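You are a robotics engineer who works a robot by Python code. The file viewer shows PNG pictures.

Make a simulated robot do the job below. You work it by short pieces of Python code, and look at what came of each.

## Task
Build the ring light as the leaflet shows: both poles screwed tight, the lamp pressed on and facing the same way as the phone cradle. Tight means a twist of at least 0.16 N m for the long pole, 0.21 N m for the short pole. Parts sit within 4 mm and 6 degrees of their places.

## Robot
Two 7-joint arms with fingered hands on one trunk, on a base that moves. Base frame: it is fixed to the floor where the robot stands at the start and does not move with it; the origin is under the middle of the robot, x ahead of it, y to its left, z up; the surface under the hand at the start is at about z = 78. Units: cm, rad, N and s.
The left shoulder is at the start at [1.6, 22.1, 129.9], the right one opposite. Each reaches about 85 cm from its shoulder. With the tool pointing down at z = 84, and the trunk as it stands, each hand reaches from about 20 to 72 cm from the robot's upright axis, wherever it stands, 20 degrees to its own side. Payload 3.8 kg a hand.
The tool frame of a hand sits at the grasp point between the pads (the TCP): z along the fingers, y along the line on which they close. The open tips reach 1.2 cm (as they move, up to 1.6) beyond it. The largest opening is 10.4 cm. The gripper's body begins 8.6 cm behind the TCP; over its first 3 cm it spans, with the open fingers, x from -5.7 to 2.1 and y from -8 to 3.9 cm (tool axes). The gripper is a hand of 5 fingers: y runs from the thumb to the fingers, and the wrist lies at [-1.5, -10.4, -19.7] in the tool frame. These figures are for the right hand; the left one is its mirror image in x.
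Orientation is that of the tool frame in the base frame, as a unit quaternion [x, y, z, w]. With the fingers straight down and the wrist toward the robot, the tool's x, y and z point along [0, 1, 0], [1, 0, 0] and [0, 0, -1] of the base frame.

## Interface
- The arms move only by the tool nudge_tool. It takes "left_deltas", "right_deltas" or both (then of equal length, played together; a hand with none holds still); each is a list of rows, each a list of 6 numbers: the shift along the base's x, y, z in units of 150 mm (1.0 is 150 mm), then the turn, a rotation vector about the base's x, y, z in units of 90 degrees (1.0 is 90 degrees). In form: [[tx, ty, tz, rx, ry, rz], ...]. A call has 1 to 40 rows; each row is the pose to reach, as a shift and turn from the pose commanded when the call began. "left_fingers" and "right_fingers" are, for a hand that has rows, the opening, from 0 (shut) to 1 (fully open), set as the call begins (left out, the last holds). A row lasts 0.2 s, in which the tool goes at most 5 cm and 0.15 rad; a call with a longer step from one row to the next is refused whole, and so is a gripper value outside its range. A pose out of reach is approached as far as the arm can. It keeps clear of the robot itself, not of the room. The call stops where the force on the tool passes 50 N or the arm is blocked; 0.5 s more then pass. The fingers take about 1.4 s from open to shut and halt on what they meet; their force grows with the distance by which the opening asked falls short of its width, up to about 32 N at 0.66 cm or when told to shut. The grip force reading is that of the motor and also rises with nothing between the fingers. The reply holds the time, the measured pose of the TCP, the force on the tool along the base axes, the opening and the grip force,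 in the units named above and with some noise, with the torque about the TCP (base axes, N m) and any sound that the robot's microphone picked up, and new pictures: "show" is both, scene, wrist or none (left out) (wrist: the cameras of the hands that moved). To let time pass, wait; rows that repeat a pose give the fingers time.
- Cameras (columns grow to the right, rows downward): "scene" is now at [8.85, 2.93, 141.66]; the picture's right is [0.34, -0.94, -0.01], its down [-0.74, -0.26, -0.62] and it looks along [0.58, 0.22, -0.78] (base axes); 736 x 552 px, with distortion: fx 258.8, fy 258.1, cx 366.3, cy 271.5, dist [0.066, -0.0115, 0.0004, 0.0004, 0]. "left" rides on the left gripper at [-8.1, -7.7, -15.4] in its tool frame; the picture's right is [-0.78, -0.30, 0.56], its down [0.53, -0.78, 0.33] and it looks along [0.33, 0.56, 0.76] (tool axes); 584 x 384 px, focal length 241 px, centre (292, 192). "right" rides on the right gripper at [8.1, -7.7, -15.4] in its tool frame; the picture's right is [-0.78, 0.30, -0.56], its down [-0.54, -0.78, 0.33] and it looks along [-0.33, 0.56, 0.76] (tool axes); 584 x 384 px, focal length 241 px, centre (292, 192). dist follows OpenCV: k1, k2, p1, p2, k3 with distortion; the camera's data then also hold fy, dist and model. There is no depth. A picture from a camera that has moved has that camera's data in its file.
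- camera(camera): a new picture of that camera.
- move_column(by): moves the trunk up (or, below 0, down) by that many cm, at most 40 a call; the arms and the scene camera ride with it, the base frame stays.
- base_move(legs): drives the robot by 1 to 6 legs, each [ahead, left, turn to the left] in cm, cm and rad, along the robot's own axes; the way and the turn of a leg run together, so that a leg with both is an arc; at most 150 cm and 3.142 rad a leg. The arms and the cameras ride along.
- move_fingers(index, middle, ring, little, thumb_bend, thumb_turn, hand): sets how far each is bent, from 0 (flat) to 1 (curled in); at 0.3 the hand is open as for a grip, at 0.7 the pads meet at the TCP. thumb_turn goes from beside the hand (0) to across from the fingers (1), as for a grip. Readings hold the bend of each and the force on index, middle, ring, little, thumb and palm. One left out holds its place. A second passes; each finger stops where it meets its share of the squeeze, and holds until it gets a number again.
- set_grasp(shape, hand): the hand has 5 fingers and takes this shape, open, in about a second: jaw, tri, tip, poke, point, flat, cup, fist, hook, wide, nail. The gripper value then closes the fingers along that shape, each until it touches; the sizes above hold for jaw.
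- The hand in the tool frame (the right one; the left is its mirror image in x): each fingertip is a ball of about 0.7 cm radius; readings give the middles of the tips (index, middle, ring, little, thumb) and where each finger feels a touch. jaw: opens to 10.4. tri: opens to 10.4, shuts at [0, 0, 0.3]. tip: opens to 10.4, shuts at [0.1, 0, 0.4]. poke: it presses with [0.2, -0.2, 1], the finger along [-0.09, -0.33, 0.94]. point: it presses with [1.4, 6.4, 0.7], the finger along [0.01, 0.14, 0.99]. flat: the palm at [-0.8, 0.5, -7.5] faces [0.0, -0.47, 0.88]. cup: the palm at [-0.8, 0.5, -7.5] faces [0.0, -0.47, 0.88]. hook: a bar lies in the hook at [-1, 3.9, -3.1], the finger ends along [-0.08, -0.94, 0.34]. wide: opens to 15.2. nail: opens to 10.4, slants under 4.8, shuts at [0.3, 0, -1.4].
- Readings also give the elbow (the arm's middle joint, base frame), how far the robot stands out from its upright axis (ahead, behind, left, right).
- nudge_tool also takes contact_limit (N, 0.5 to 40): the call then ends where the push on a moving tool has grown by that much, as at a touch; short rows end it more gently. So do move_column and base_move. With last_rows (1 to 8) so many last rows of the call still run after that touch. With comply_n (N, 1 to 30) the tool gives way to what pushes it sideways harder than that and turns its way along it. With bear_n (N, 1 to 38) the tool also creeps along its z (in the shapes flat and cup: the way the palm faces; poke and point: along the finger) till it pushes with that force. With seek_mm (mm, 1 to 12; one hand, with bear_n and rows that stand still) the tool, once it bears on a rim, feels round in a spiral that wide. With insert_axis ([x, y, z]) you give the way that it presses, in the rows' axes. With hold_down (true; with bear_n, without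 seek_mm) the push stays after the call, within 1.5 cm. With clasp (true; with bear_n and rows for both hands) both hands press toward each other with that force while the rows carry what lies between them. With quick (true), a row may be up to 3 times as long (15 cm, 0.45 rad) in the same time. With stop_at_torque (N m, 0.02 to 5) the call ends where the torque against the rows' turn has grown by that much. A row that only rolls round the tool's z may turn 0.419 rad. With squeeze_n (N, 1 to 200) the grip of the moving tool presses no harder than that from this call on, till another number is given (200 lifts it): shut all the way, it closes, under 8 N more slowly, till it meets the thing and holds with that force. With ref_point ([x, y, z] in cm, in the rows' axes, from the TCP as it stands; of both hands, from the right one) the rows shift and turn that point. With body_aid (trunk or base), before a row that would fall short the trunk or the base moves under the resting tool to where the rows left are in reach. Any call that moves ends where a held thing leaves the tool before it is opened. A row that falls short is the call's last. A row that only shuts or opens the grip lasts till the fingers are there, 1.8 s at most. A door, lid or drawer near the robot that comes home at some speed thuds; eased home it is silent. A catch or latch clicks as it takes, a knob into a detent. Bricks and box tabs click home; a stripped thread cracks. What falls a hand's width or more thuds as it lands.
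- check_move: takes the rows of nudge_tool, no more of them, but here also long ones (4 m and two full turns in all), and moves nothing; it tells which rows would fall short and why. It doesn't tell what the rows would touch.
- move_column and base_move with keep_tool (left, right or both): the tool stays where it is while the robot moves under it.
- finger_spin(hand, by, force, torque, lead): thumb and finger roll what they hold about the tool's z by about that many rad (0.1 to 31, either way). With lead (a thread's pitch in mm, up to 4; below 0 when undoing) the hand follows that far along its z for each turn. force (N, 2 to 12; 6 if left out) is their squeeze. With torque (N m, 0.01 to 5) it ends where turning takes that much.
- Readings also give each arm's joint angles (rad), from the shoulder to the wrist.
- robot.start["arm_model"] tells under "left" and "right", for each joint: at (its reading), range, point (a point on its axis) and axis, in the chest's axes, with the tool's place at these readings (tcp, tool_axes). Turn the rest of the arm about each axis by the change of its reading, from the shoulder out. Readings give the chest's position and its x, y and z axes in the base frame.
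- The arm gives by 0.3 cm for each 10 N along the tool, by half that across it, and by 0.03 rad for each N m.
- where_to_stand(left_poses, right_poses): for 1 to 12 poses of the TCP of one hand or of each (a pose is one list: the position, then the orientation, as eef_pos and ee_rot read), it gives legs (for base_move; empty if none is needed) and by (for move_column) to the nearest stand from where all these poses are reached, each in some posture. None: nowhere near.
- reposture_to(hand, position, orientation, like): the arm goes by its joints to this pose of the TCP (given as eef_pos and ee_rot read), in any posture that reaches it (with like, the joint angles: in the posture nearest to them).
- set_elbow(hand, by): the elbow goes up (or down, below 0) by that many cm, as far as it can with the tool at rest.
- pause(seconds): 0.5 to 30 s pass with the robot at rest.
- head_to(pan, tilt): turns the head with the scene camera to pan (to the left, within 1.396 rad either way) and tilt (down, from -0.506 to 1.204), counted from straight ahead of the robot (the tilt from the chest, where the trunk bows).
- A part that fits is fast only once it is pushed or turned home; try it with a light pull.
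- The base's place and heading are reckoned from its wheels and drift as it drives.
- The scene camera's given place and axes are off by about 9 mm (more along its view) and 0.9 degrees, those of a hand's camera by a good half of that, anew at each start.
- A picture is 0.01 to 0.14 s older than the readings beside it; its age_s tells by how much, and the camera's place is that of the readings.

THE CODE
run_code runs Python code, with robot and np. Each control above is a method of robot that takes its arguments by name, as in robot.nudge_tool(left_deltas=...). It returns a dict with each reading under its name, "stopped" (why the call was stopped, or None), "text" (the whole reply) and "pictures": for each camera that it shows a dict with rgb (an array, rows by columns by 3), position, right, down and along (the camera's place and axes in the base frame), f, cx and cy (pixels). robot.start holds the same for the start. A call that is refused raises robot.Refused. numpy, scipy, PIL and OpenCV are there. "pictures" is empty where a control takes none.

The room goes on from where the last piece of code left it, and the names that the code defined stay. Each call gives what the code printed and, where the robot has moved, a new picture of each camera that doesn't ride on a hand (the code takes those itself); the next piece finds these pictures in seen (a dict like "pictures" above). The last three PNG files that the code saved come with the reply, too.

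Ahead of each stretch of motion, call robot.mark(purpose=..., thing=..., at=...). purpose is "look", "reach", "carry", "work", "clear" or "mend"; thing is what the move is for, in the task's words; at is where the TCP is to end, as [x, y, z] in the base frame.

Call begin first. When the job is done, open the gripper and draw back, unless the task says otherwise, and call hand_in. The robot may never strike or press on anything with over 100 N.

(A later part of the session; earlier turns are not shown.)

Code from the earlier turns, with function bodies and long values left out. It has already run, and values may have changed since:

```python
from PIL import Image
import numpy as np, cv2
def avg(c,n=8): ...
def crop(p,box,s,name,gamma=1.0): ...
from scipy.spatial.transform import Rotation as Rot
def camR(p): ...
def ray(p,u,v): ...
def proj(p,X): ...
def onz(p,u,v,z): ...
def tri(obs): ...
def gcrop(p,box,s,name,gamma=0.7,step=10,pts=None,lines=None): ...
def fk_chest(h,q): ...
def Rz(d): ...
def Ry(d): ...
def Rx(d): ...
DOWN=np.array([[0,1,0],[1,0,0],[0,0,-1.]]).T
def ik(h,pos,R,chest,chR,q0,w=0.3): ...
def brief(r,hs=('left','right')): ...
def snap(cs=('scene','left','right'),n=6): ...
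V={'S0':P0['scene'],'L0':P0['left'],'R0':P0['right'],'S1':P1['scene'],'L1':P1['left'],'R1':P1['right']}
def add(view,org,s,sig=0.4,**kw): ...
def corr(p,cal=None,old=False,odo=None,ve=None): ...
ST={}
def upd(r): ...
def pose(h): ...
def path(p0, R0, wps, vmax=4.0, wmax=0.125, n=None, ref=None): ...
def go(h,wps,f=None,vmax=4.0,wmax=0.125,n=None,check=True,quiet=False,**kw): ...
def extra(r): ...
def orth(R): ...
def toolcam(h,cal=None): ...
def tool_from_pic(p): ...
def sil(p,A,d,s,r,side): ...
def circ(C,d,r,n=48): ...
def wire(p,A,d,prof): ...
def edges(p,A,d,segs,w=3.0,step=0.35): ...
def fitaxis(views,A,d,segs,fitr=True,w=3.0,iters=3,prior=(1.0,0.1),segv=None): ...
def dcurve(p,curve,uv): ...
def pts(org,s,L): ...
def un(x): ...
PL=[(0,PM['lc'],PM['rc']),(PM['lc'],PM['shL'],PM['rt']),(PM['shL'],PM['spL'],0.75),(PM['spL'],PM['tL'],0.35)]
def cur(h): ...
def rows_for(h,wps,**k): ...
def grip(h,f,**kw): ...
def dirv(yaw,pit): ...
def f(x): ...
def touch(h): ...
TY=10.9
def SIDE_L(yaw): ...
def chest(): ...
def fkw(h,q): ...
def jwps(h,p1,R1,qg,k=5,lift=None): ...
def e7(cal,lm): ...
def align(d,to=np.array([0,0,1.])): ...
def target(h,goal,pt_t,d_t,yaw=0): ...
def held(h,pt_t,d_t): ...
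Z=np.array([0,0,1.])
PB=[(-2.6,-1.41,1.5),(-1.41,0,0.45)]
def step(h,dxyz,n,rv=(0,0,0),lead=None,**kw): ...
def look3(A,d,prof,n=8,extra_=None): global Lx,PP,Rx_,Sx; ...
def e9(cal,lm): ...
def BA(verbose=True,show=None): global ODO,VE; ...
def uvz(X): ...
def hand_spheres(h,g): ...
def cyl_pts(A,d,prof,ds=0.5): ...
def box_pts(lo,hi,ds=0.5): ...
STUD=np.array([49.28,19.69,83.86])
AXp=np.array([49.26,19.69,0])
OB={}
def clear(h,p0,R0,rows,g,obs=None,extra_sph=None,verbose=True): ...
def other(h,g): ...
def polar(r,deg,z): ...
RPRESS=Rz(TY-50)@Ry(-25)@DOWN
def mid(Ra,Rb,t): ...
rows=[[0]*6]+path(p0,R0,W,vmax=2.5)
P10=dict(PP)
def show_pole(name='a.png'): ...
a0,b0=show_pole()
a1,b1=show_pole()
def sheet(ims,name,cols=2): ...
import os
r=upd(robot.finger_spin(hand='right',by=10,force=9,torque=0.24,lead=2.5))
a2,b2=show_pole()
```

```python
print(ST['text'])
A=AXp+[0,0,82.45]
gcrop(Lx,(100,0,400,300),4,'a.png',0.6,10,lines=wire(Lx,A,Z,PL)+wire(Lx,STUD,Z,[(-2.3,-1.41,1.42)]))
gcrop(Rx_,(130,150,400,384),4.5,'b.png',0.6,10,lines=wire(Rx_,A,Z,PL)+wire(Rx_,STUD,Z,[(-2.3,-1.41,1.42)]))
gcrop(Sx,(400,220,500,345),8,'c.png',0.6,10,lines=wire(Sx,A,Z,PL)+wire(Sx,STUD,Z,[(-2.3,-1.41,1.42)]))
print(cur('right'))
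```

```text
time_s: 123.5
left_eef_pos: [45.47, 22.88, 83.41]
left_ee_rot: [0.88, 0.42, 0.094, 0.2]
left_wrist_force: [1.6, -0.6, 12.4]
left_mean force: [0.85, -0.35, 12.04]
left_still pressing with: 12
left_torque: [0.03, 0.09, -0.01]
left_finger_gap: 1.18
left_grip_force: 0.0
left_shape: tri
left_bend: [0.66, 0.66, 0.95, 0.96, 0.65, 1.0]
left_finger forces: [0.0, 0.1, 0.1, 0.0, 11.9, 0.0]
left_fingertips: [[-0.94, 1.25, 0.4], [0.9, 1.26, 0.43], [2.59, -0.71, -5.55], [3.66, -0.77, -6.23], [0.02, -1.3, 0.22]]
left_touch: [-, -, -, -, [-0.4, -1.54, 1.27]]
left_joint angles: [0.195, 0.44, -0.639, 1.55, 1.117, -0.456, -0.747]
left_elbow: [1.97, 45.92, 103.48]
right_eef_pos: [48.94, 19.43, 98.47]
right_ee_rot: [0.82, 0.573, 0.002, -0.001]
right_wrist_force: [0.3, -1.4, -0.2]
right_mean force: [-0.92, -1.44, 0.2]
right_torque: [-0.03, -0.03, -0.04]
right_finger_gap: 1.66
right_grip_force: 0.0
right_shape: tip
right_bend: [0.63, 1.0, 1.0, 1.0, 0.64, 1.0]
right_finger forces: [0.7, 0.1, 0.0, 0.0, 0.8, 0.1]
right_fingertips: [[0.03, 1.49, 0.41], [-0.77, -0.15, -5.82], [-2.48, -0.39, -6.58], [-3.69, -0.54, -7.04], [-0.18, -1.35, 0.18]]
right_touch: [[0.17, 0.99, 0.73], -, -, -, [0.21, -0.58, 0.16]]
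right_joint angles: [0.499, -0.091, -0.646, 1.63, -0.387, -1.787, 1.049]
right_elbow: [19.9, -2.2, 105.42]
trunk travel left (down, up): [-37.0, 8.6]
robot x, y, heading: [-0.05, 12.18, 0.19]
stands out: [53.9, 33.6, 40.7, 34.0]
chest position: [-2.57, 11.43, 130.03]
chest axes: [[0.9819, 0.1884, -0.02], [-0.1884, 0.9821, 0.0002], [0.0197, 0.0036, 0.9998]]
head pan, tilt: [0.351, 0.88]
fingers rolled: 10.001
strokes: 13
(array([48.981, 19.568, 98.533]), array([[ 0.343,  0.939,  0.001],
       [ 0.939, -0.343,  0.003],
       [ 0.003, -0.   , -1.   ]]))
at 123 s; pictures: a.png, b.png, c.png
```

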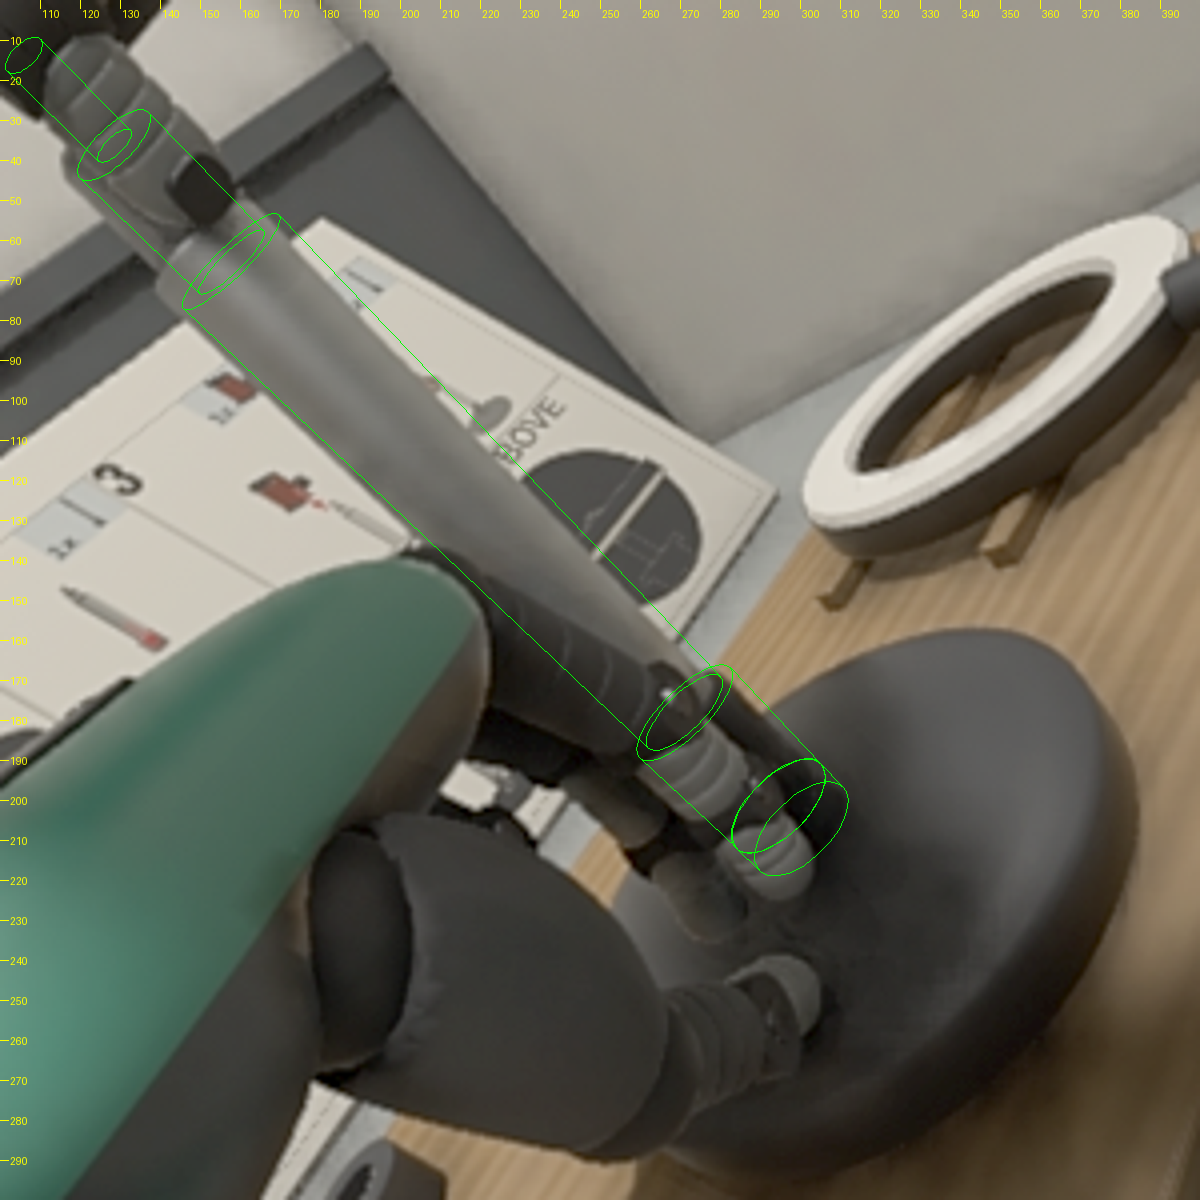

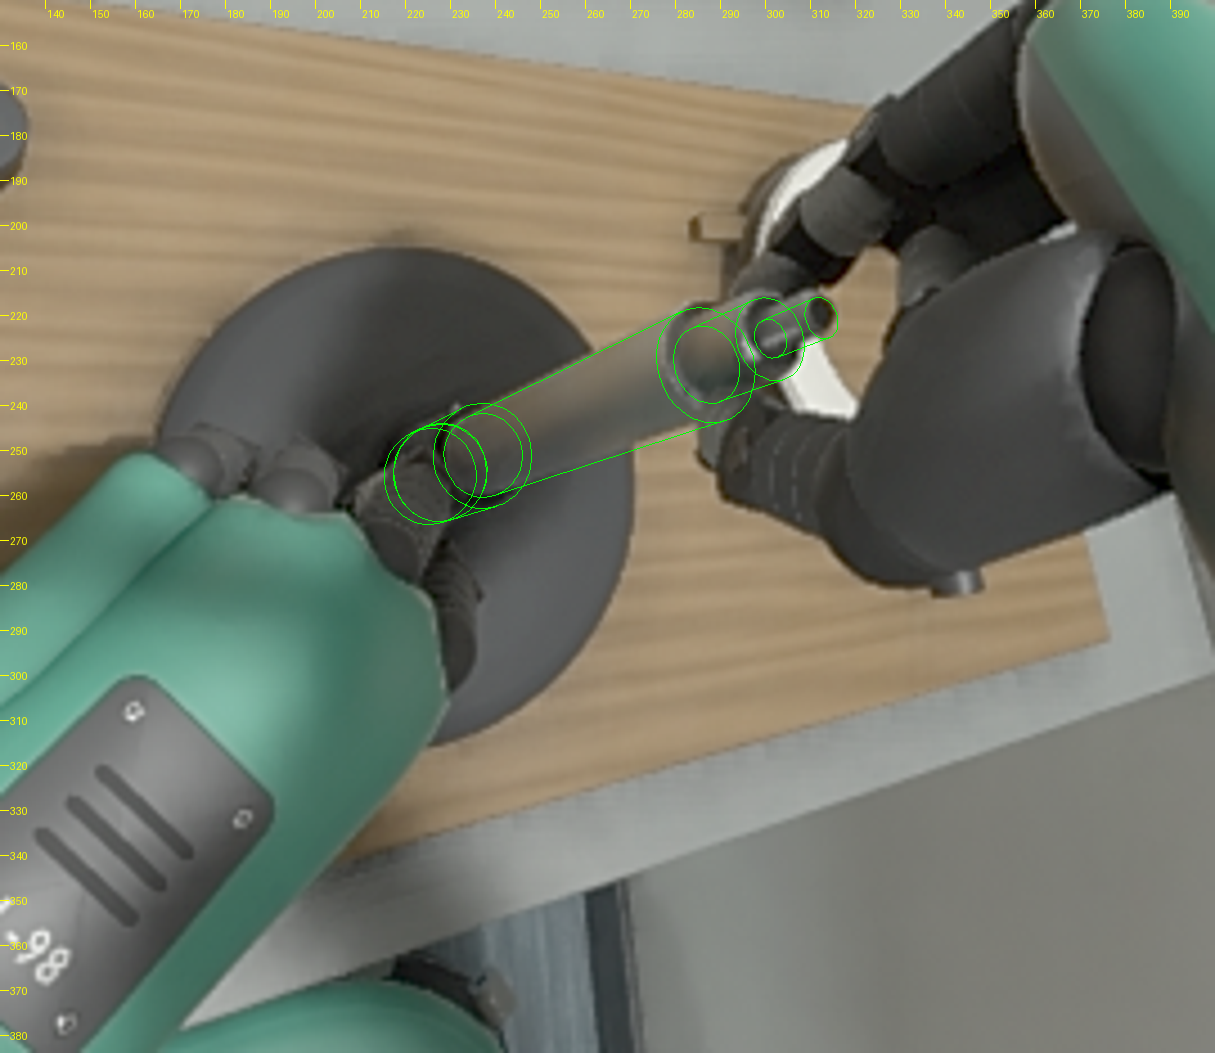

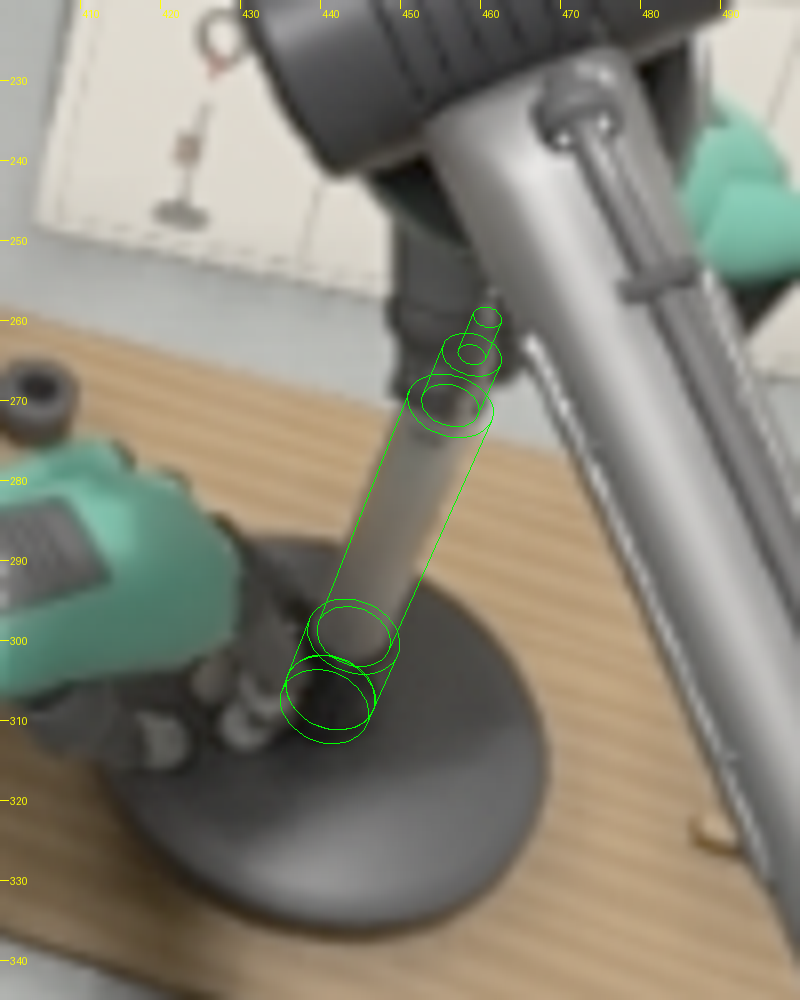

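```python
AXp=np.array([49.24,19.73,0])
robot.mark(purpose='reach',thing='long pole',at=[49.2,19.7,96.6])
r=upd(robot.set_grasp(shape='tri',hand='right'))
r=go('right',[(AXp+[0,0,96.6],Rz(TY+40)@DOWN)],f=0.4,wmax=0.14); touch('right')
r=upd(robot.nudge_tool(right_deltas=[[0]*6],right_fingers=0.0,squeeze_n=22)); brief(r); touch('right'); extra(r); print(r.get('right_mean force'),r.get('left_mean force'))
```

```text
t 127.7 stopped: None
  right pos [49.23, 19.54, 96.5] q [0.334, 0.942, 0.003, 0.004] F [-0.6, 0.6, 0.0] T [0.03, 0.0, 0.0] gap 4.17 grip 0.0
    joints [0.627, 0.387, -0.757, 1.714, 0.634, -1.232, 0.101] elbow [24.22, -15.37, 108.36] ff [0.1, 0.0, 0.1, 0.0, 0.0, 0.0]
  >> right joints allow a turn about the tool's z of: [1.745, -1.92]
  gap 4.17 grip 0.0 ff [0.1, 0.0, 0.1, 0.0, 0.0, 0.0] 
  tips [[0.85, 2.71, 0.37], [-0.82, 2.81, 0.38], [-2.51, -0.61, -5.47], [-3.6, -0.82, -6.19], [0.04, -2.87, 0.29]] 
  touch [[0.17, 0.99, 0.73], None, None, None, [0.21, -0.58, 0.16]]
t 129.5 stopped: None
  left pos [45.46, 22.89, 83.41] q [0.88, 0.42, 0.093, 0.199] F [0.3, 0.0, 12.0] T [0.01, 0.08, 0.0] gap 1.21 grip 0.0
    joints [0.194, 0.44, -0.637, 1.55, 1.115, -0.457, -0.745] elbow [2.26, 45.72, 103.87] ff [0.0, 0.0, 0.0, 0.1, 11.9, 0.0]
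  right pos [49.32, 19.54, 96.63] q [0.336, 0.942, 0.002, 0.006] F [0.7, 1.1, 0.6] T [0.02, -0.02, 0.01] gap 1.42 grip 15.8
    joints [0.627, 0.387, -0.757, 1.712, 0.632, -1.232, 0.101] elbow [24.22, -15.37, 108.36] ff [6.5, 7.2, 0.1, 0.0, 12.4, 0.1]
  gap 1.42 grip 15.8 ff [6.5, 7.2, 0.1, 0.0, 12.4, 0.1] 
  tips [[0.86, 1.59, 0.37], [-0.85, 1.21, 0.31], [-2.47, -0.78, -5.73], [-3.62, -0.82, -6.41], [0.15, -1.43, 0.38]] 
  touch [[0.7, 1.22, 0.38], [-0.53, 1.02, 0.51], None, None, [0.1, -0.85, 0.23]]
  >> right joints allow a turn about the tool's z of: [1.745, -1.92]
[0.46, 0.53, 0.4] [0.77, -0.75, 11.73]
at 129 s; pictures: scene
```

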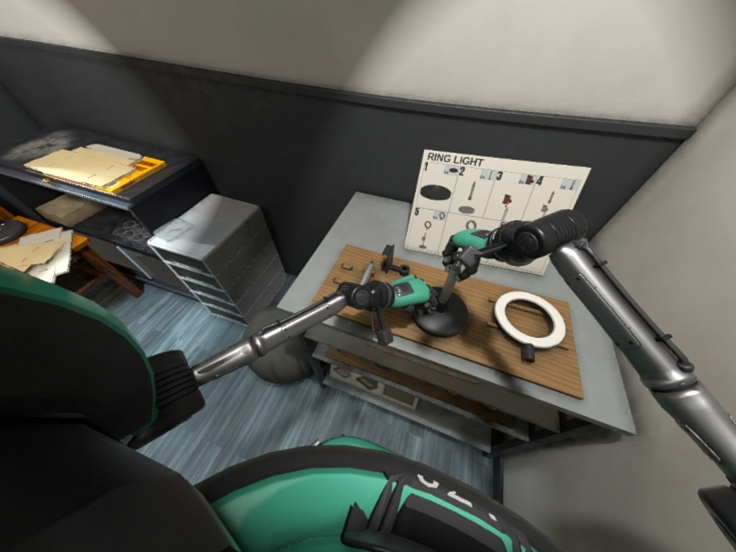

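```python
def twist(h,deg,per,tq,c_t,**kw):
    p,R=cur(h); n=int(round(abs(deg)/per))
    rows=[[0,0,0,0,0,np.sign(deg)*per*(i+1)/90] for i in range(n)]
    r=upd(robot.nudge_tool(**{h+'_deltas':rows},ref_point=list(R@np.array(c_t)),stop_at_torque=tq,**kw)); brief(r); extra(r); touch(h)
    p2,R2=cur(h); print('  turned',np.degrees(Rot.from_matrix(R2@R.T).as_rotvec()))
    return r
robot.mark(purpose='work',thing='long pole',at=[49.2,19.7,96.6])
r=twist('right',-75,3,0.22,[0.13,0.25,0],squeeze_n=26)
```

```text
t 134.5 stopped: stopped in row 21 (right hand): the held thing left the tool; the commanded pose is now the measured one
  left pos [45.41, 22.72, 83.4] q [0.881, 0.42, 0.095, 0.199] F [3.7, 1.8, 11.5] T [0.03, 0.0, -0.01] gap 1.3 grip 0.0
    joints [0.197, 0.44, -0.641, 1.543, 1.124, -0.45, -0.759] elbow [1.7, 46.07, 103.57] ff [0.0, 0.1, 0.0, 0.0, 10.6, 0.0]
  right pos [49.3, 18.9, 96.72] q [0.755, 0.656, 0.002, 0.004] F [2.4, -8.4, 2.9] T [-0.03, 0.0, -0.12] gap 0.0 grip 16.9
    joints [0.614, 0.164, -0.848, 1.682, -0.051, -1.689, 1.114] elbow [23.59, -8.75, 106.91] ff [8.5, 0.0, 0.1, 0.0, 0.0, 0.0]
  >> right joints allow a turn about the tool's z of: [0.698, -2.967]
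  >> stopped in row 21 (right hand): the held thing left the tool; the commanded pose is now the measured one
  gap 0.0 grip 16.9 ff [8.5, 0.0, 0.1, 0.0, 0.0, 0.0] 
  tips [[0.88, 0.64, 0.47], [-0.85, 0.29, 0.4], [-2.5, -0.7, -5.58], [-3.79, -0.74, -6.1], [0.03, -1.02, 0.3]] 
  touch [[1.35, 0.63, 0.6], None, None, None, None]
  turned [  0.436   0.026 -58.998]
at 134 s; pictures: scene
```

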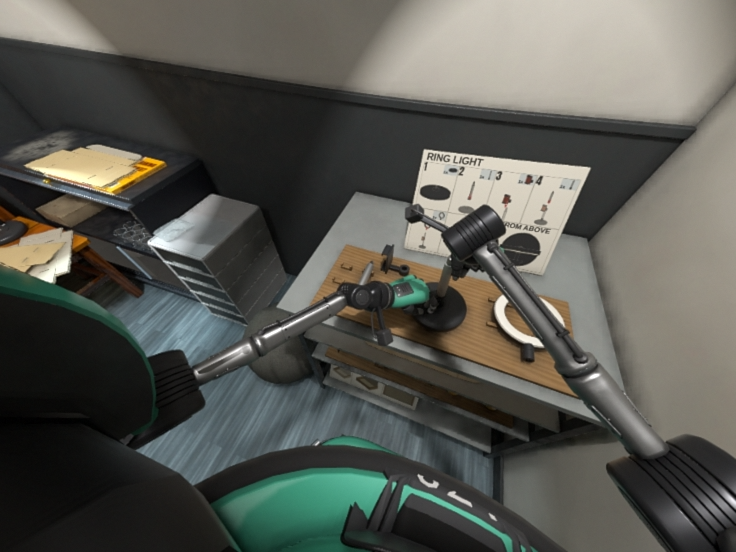

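```python
look3(0,0,0)
A=AXp+[0,0,82.45]
BW=lambda p:wire(p,AXp+[0,0,79],Z,[(0,2.0,7.8)])
gcrop(Lx,(60,0,420,320),3.6,'a.png',0.6,10,lines=wire(Lx,A,Z,PL)+BW(Lx))
gcrop(Rx_,(130,150,400,384),4.5,'b.png',0.6,10,lines=wire(Rx_,A,Z,PL)+BW(Rx_))
gcrop(Sx,(400,220,500,345),8,'c.png',0.6,10,lines=wire(Sx,A,Z,PL)+BW(Sx))
print(cur('right'))
```

```text
(array([49.309, 19.008, 96.807]), array([[ 0.142,  0.99 ,  0.008],
       [ 0.99 , -0.142, -0.001],
       [-0.   ,  0.009, -1.   ]]))
at 134 s; pictures: a.png, b.png, c.png
```

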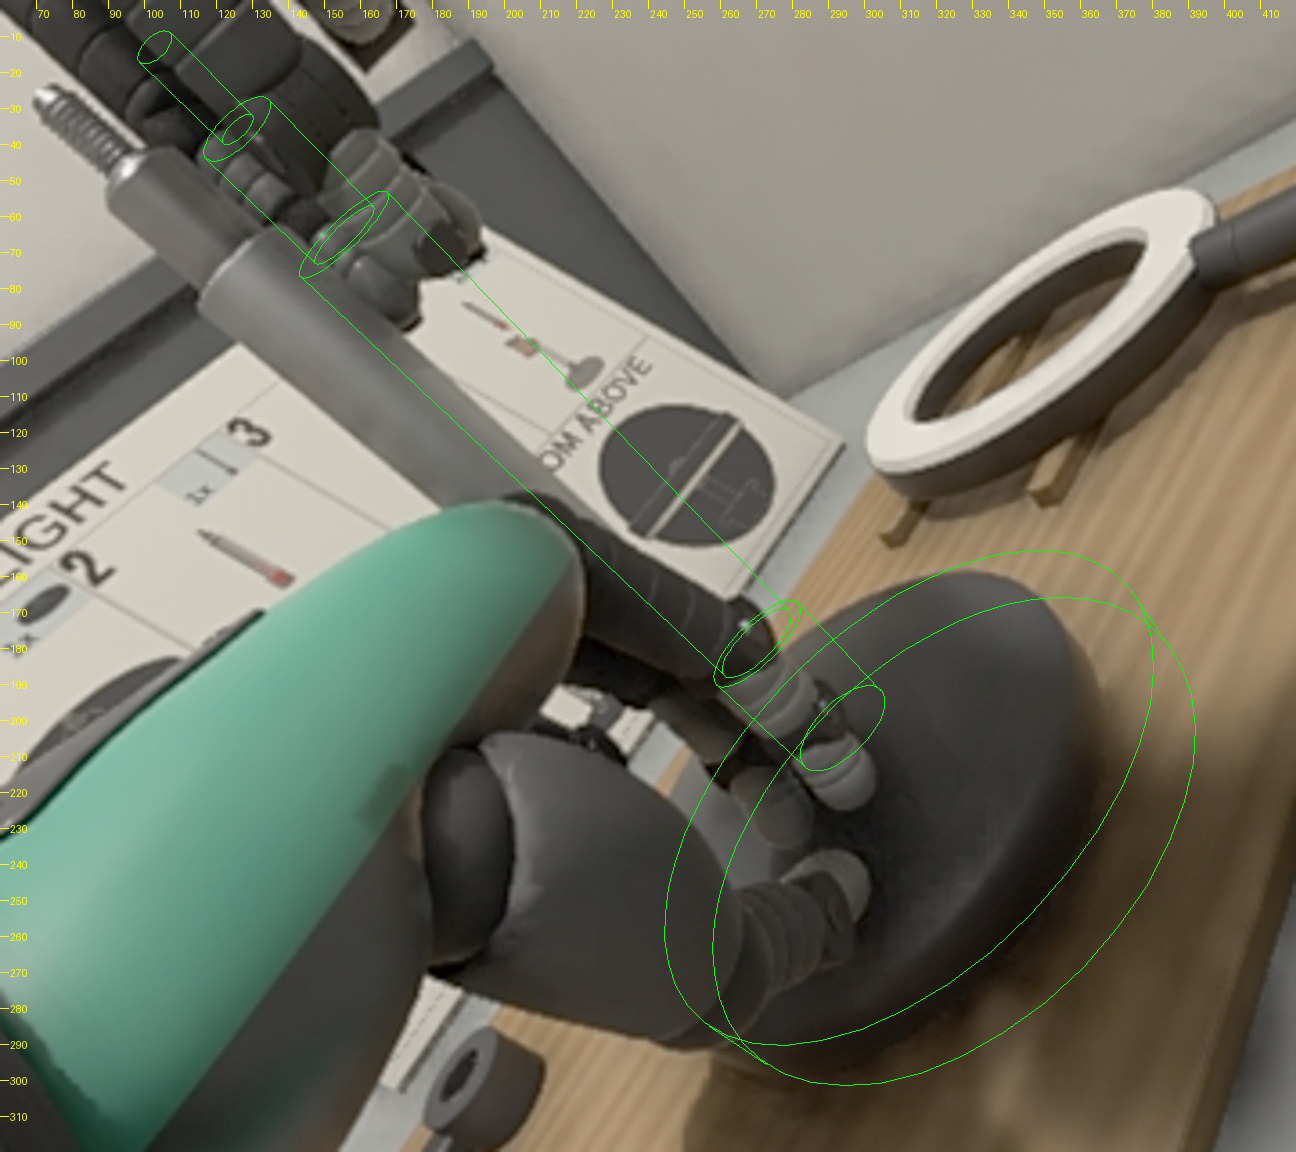

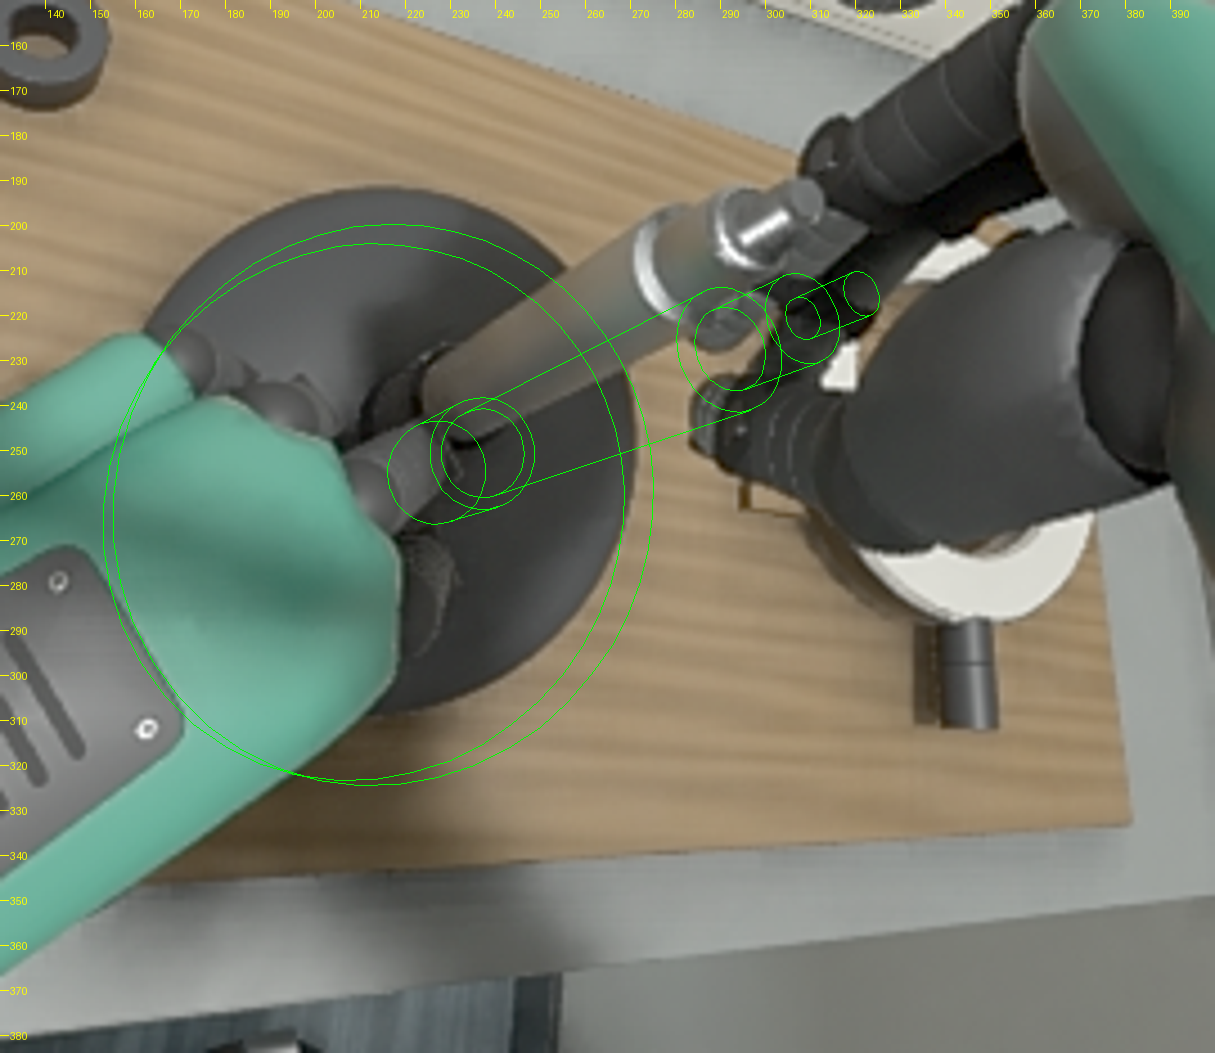

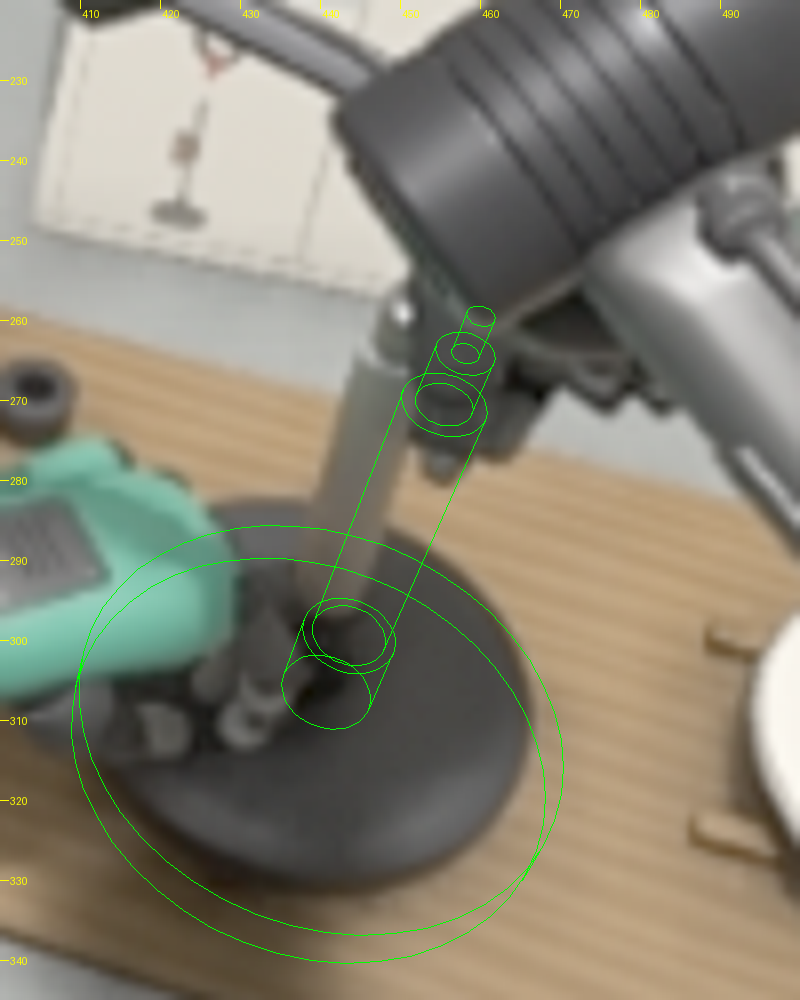

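```python
t,e1=tri([(Lx,60+45/3.6,97/3.6),(Rx_,130+803/4.5,150+200/4.5)]); s_,e2=tri([(Lx,60+235/3.6,272/3.6),(Rx_,130+680/4.5,150+260/4.5),(Sx,400+385/8,220+350/8)])
c_,e3=tri([(Rx_,130+470/4.5,150+393/4.5),(Sx,400+328/8,220+597/8)])
print(t,e1,s_,e2,c_,e3)
d=(t-c_)/np.linalg.norm(t-c_); A=s_-14.8*d
A,d,_=fitaxis([Lx,Rx_,Sx],A,d,[(7,12.5,1.12)],fitr=False,w=2.5,segv=lambda iv,e:(iv!=0 or e[2]>9))
print('tilt deg',np.degrees(np.arccos(d[2])),'base bottom centre',A-3.5*d)
BW2=lambda p:wire(p,A,d,[(-3.5,-1.8,7.3)])
gcrop(Lx,(60,0,420,320),3,'a.png',0.6,10,lines=wire(Lx,A,d,PL)+BW2(Lx))
gcrop(Rx_,(130,150,400,384),3.5,'b.png',0.6,10,lines=wire(Rx_,A,d,PL)+BW2(Rx_))
```

```text
[ 49.878  21.446 101.304] [[0.1, -0.5], [-0.4, -0.2]] [49.814 21.58  97.921] [[-0.8, 0.7], [-1.8, 1.6], [0.9, -0.4]] [50.446 20.694 85.779] [[-1.4, 0.6], [0.7, -0.2]]
n 78 med 0.16 A [50.06  20.964 83.135] d [-0.006  0.023  1.   ] r [1.083]
tilt deg 1.3653751007020423 base bottom centre [50.083 20.884 79.636]
at 134 s; pictures: a.png, b.png
```

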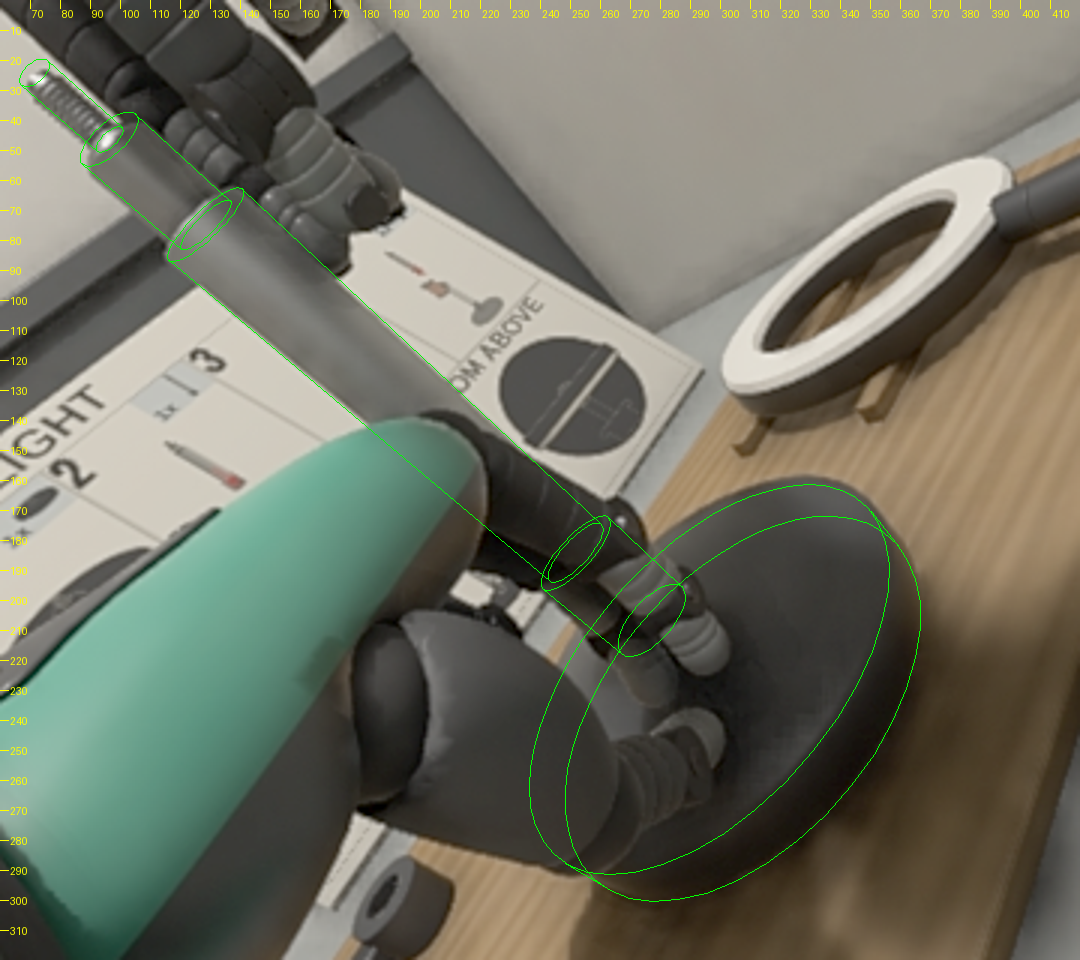

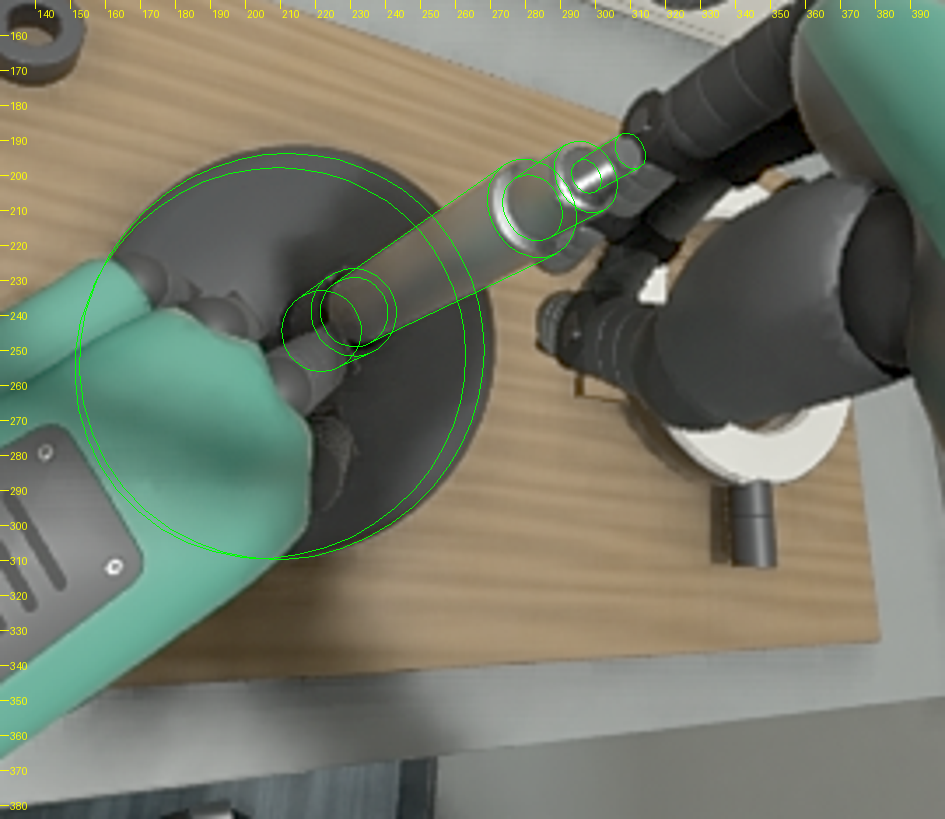

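```python
robot.mark(purpose='mend',thing='long pole',at=[49.3,16.4,96.8])
rows=[[0,-y/15,0,0,0,0] for y in (0.2,0.4,0.6,0.8,1.0,1.3,1.8,2.5)]
r=upd(robot.nudge_tool(right_deltas=rows)); brief(r); extra(r)
look3(0,0,0)
A=np.array([50.06,20.85,82.6])
A,d,_=fitaxis([Lx,Rx_,Sx],A,Z,[(7,14,1.12)],fitr=False,w=4,segv=lambda iv,e:(iv!=0 or e[2]>9))
gcrop(Lx,(60,0,420,320),3.6,'a.png',0.6,10,lines=wire(Lx,A,d,PL)+BW2(Lx))
gcrop(Rx_,(110,130,380,384),4,'b.png',0.6,10,lines=wire(Rx_,A,d,PL)+BW2(Rx_))
gcrop(Sx,(400,220,500,345),8,'c.png',0.6,10,lines=wire(Sx,A,d,PL)+BW2(Sx))
```

```text
t 136.5 stopped: None
  left pos [45.68, 22.8, 83.36] q [0.88, 0.421, 0.095, 0.201] F [6.1, -0.8, 11.9] T [0.01, 0.0, 0.01] gap 1.12 grip 0.1
    joints [0.197, 0.438, -0.639, 1.546, 1.121, -0.45, -0.754] elbow [1.7, 46.07, 103.57] ff [0.1, 0.0, 0.1, 0.0, 11.6, 0.0]
  right pos [49.12, 16.97, 96.54] q [0.752, 0.659, 0.002, 0.002] F [1.1, -0.2, 0.5] T [0.02, 0.0, 0.02] gap 0.0 grip 26.2
    joints [0.581, 0.223, -0.822, 1.747, -0.03, -1.681, 1.091] elbow [23.2, -10.38, 106.72] ff [0.1, 0.0, 0.0, 0.0, 0.1, 0.1]
  >> right joints allow a turn about the tool's z of: [0.698, -3.142]
n 94 med 0.14 A [50.123 20.594 82.601] d [-0.015  0.017  1.   ] r [1.098]
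at 137 s; pictures: scene, a.png, b.png, c.png
```

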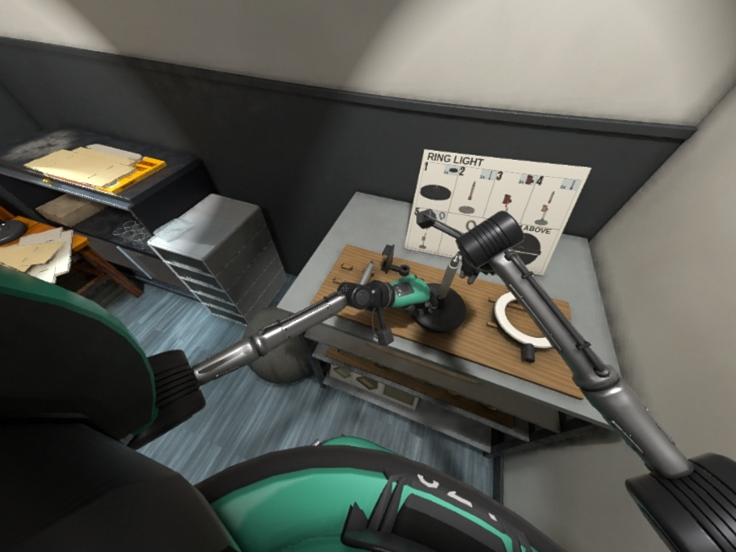

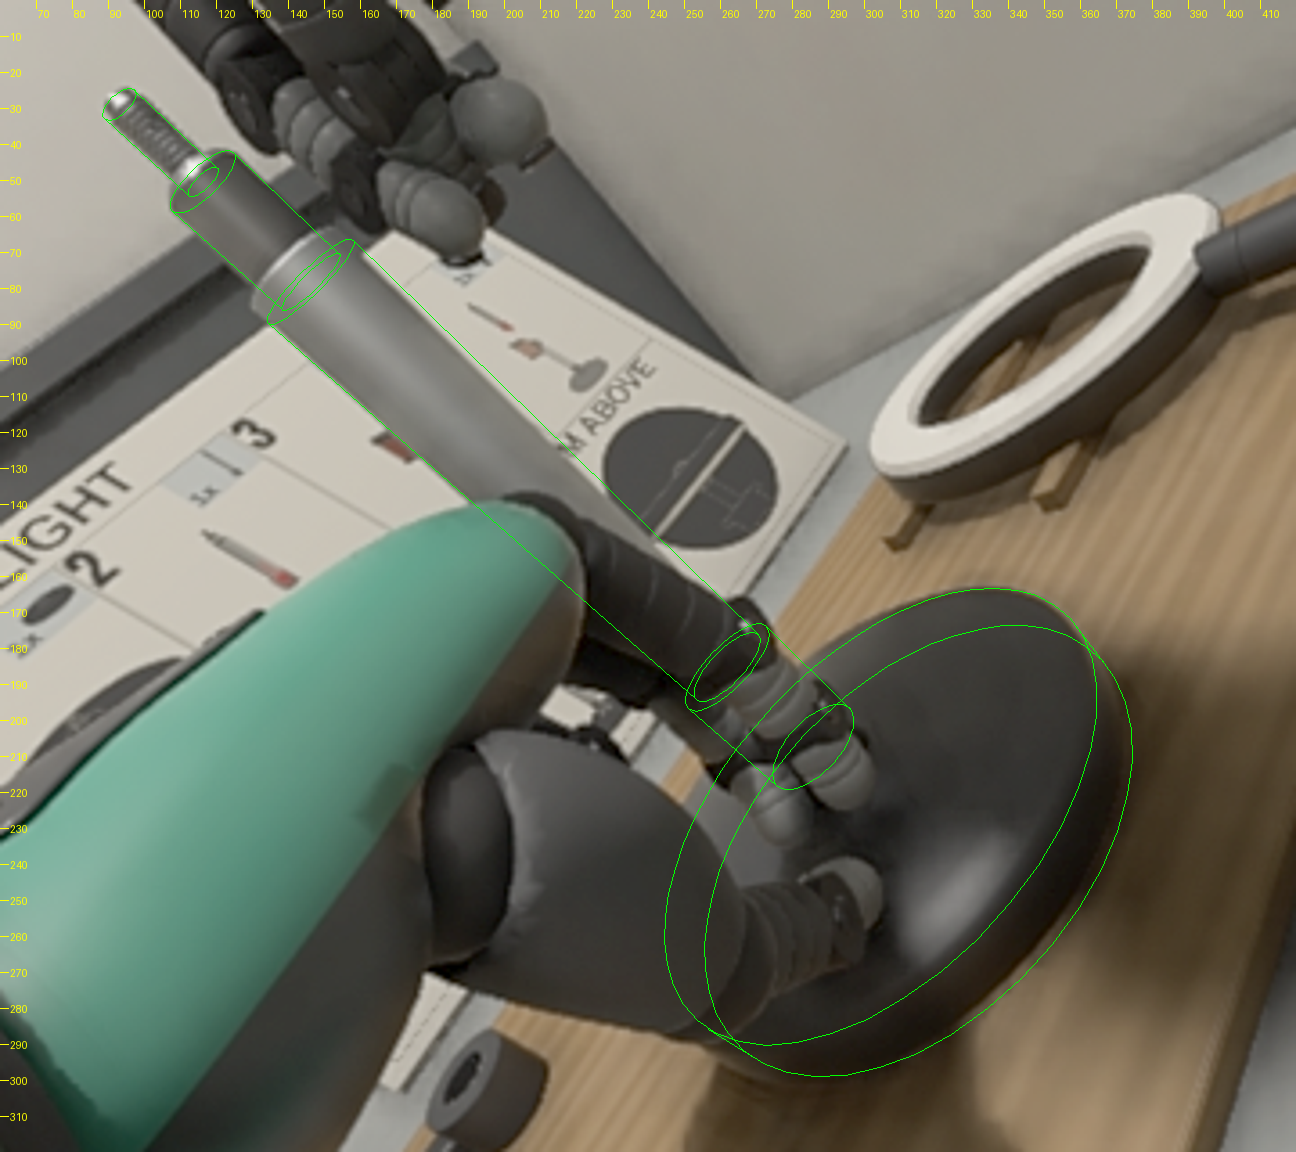

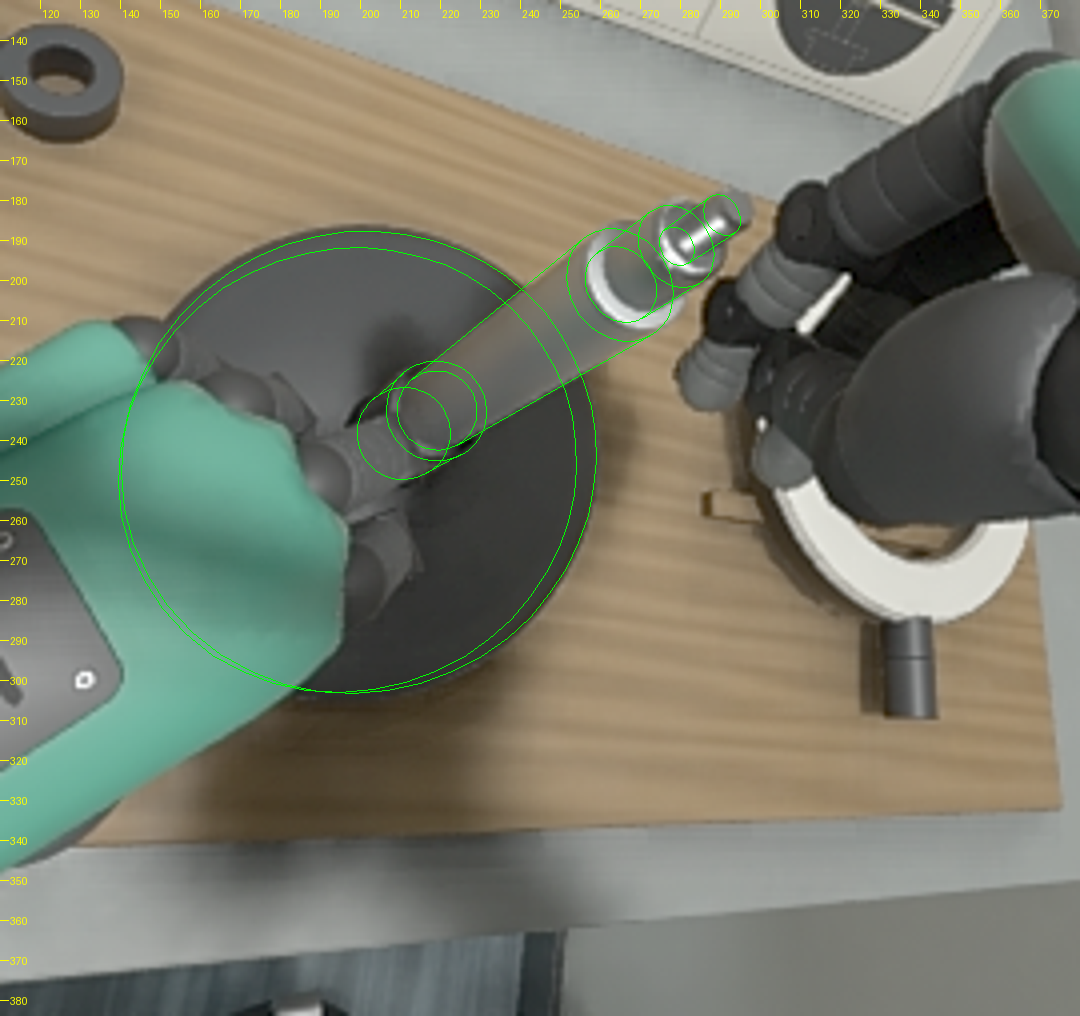

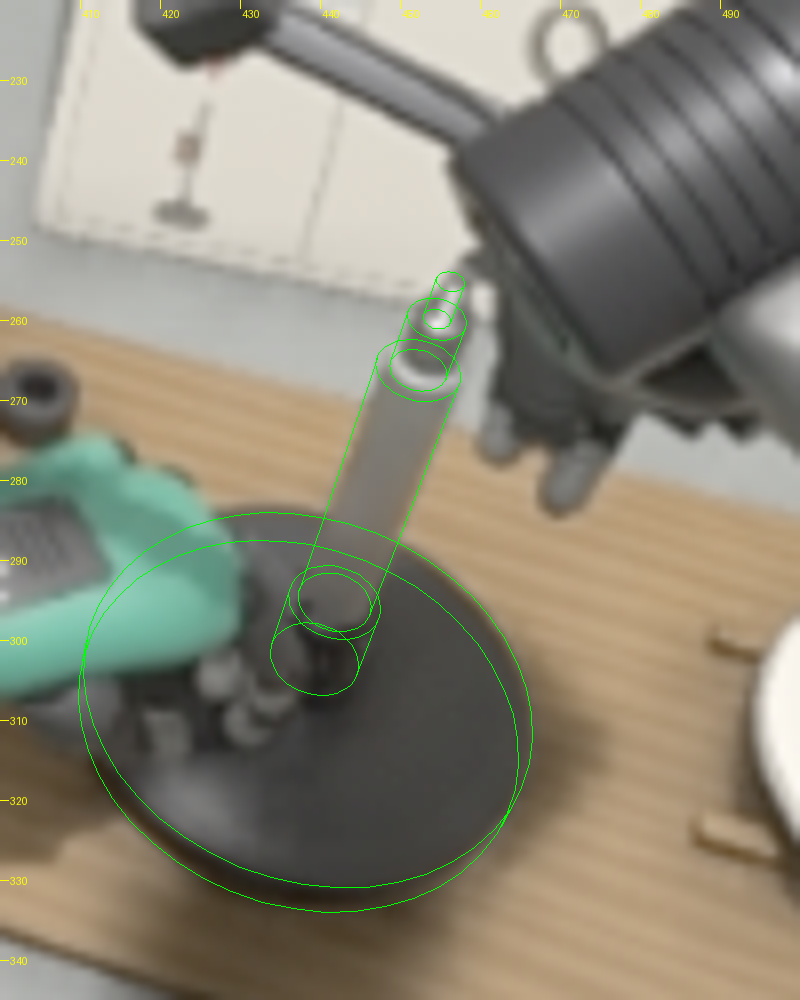

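```python
def SIDE_R(yaw): return Rz(TY+yaw)@Ry(-90)@Rz(-90)@DOWN
AXp=np.array([49.97,20.78,0])
OB['pole']=cyl_pts(AXp+[0,0,82.6],Z,PL)
OB['base']=np.vstack([circ(AXp+[0,0,81.6],Z,r,48) for r in np.arange(0.5,7.6,0.5)])
def at_pole(R,y,z,h):  # TCP pose that puts the pole axis at tool (y,z), TCP height h
    p=AXp-R@np.array([0,y,z]); p[2]=h; return (p,R)
Rs=SIDE_R(85); print(Rs)
p0,R0=cur('right')
goal=at_pole(Rs,-2,4.5,95.8)
W=jwps('right',goal[0],Rs,[0.2,0.0,-0.1,1.4,-1.4,-0.8,0.2],k=4)
W2=[]
for i,(p,R) in enumerate(W):
    t=(i+1)/4; q=p0+(goal[0]-p0)*t+np.sin(np.pi*t)*np.array([0,-2.5,1.0]); W2.append((q,R))
rows=path(p0,R0,W2)
print(len(rows),robot.check_move(right_deltas=rows)['text'][:300])
o=clear('right',p0,R0,rows,0.5,dict(OB,left=other('left',1.0)))
for y in (95,85,60,40):
    q,e,pp=ik('right',*at_pole(SIDE_R(y),1.2,-5.9,95.8),*chest(),np.array([0.2,0.0,-0.1,1.4,-1.4,-0.8,0.2])); print(y,q,round(e,2),pp[3],pp[5])
```

```text
[[-0.     0.995 -0.103]
 [ 0.     0.103  0.995]
 [ 1.     0.    -0.   ]]
17 every row is in reach
right fingertips at the last pose, as now bent (base frame): [[52.5, 16.3, 96.9], [51.7, 15.9, 94.8], [52.8, 9.6, 93.3], [52.7, 9.2, 92.1], [53.5, 15.9, 96.0]]
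   base >9.4
   pole [1.3, 1.7, 2.2, 2.6, 2.9, 3.2, 3.5, 3.6, 3.7, 3.7, 3.7, 3.6, 3.6, 3.4, 2.9, 2.5, 2.4]
   short >26.7
   cradle >20.2
   left >5.9
   board >11.1
95 [ 0.204 -0.401  0.318  1.283  1.208 -1.191 -0.224] 0.01 [ 11.047   2.359 103.697] [42.559  4.293 94.313]
85 [ 0.098 -0.401  0.208  1.369  1.287 -0.962 -0.231] 0.02 [  8.298   2.124 103.155] [39.81   5.828 94.318]
60 [ 0.018 -0.053 -0.387  1.443 -0.129  0.11   1.649] 0.01 [  7.567  -6.361 100.853] [34.436 11.531 94.309]
40 [-0.049 -0.401 -0.191  1.355  0.424  0.282  0.751] 0.03 [  4.234   2.442 103.172] [32.219 17.367 94.287]
at 137 s; pictures: scene
```

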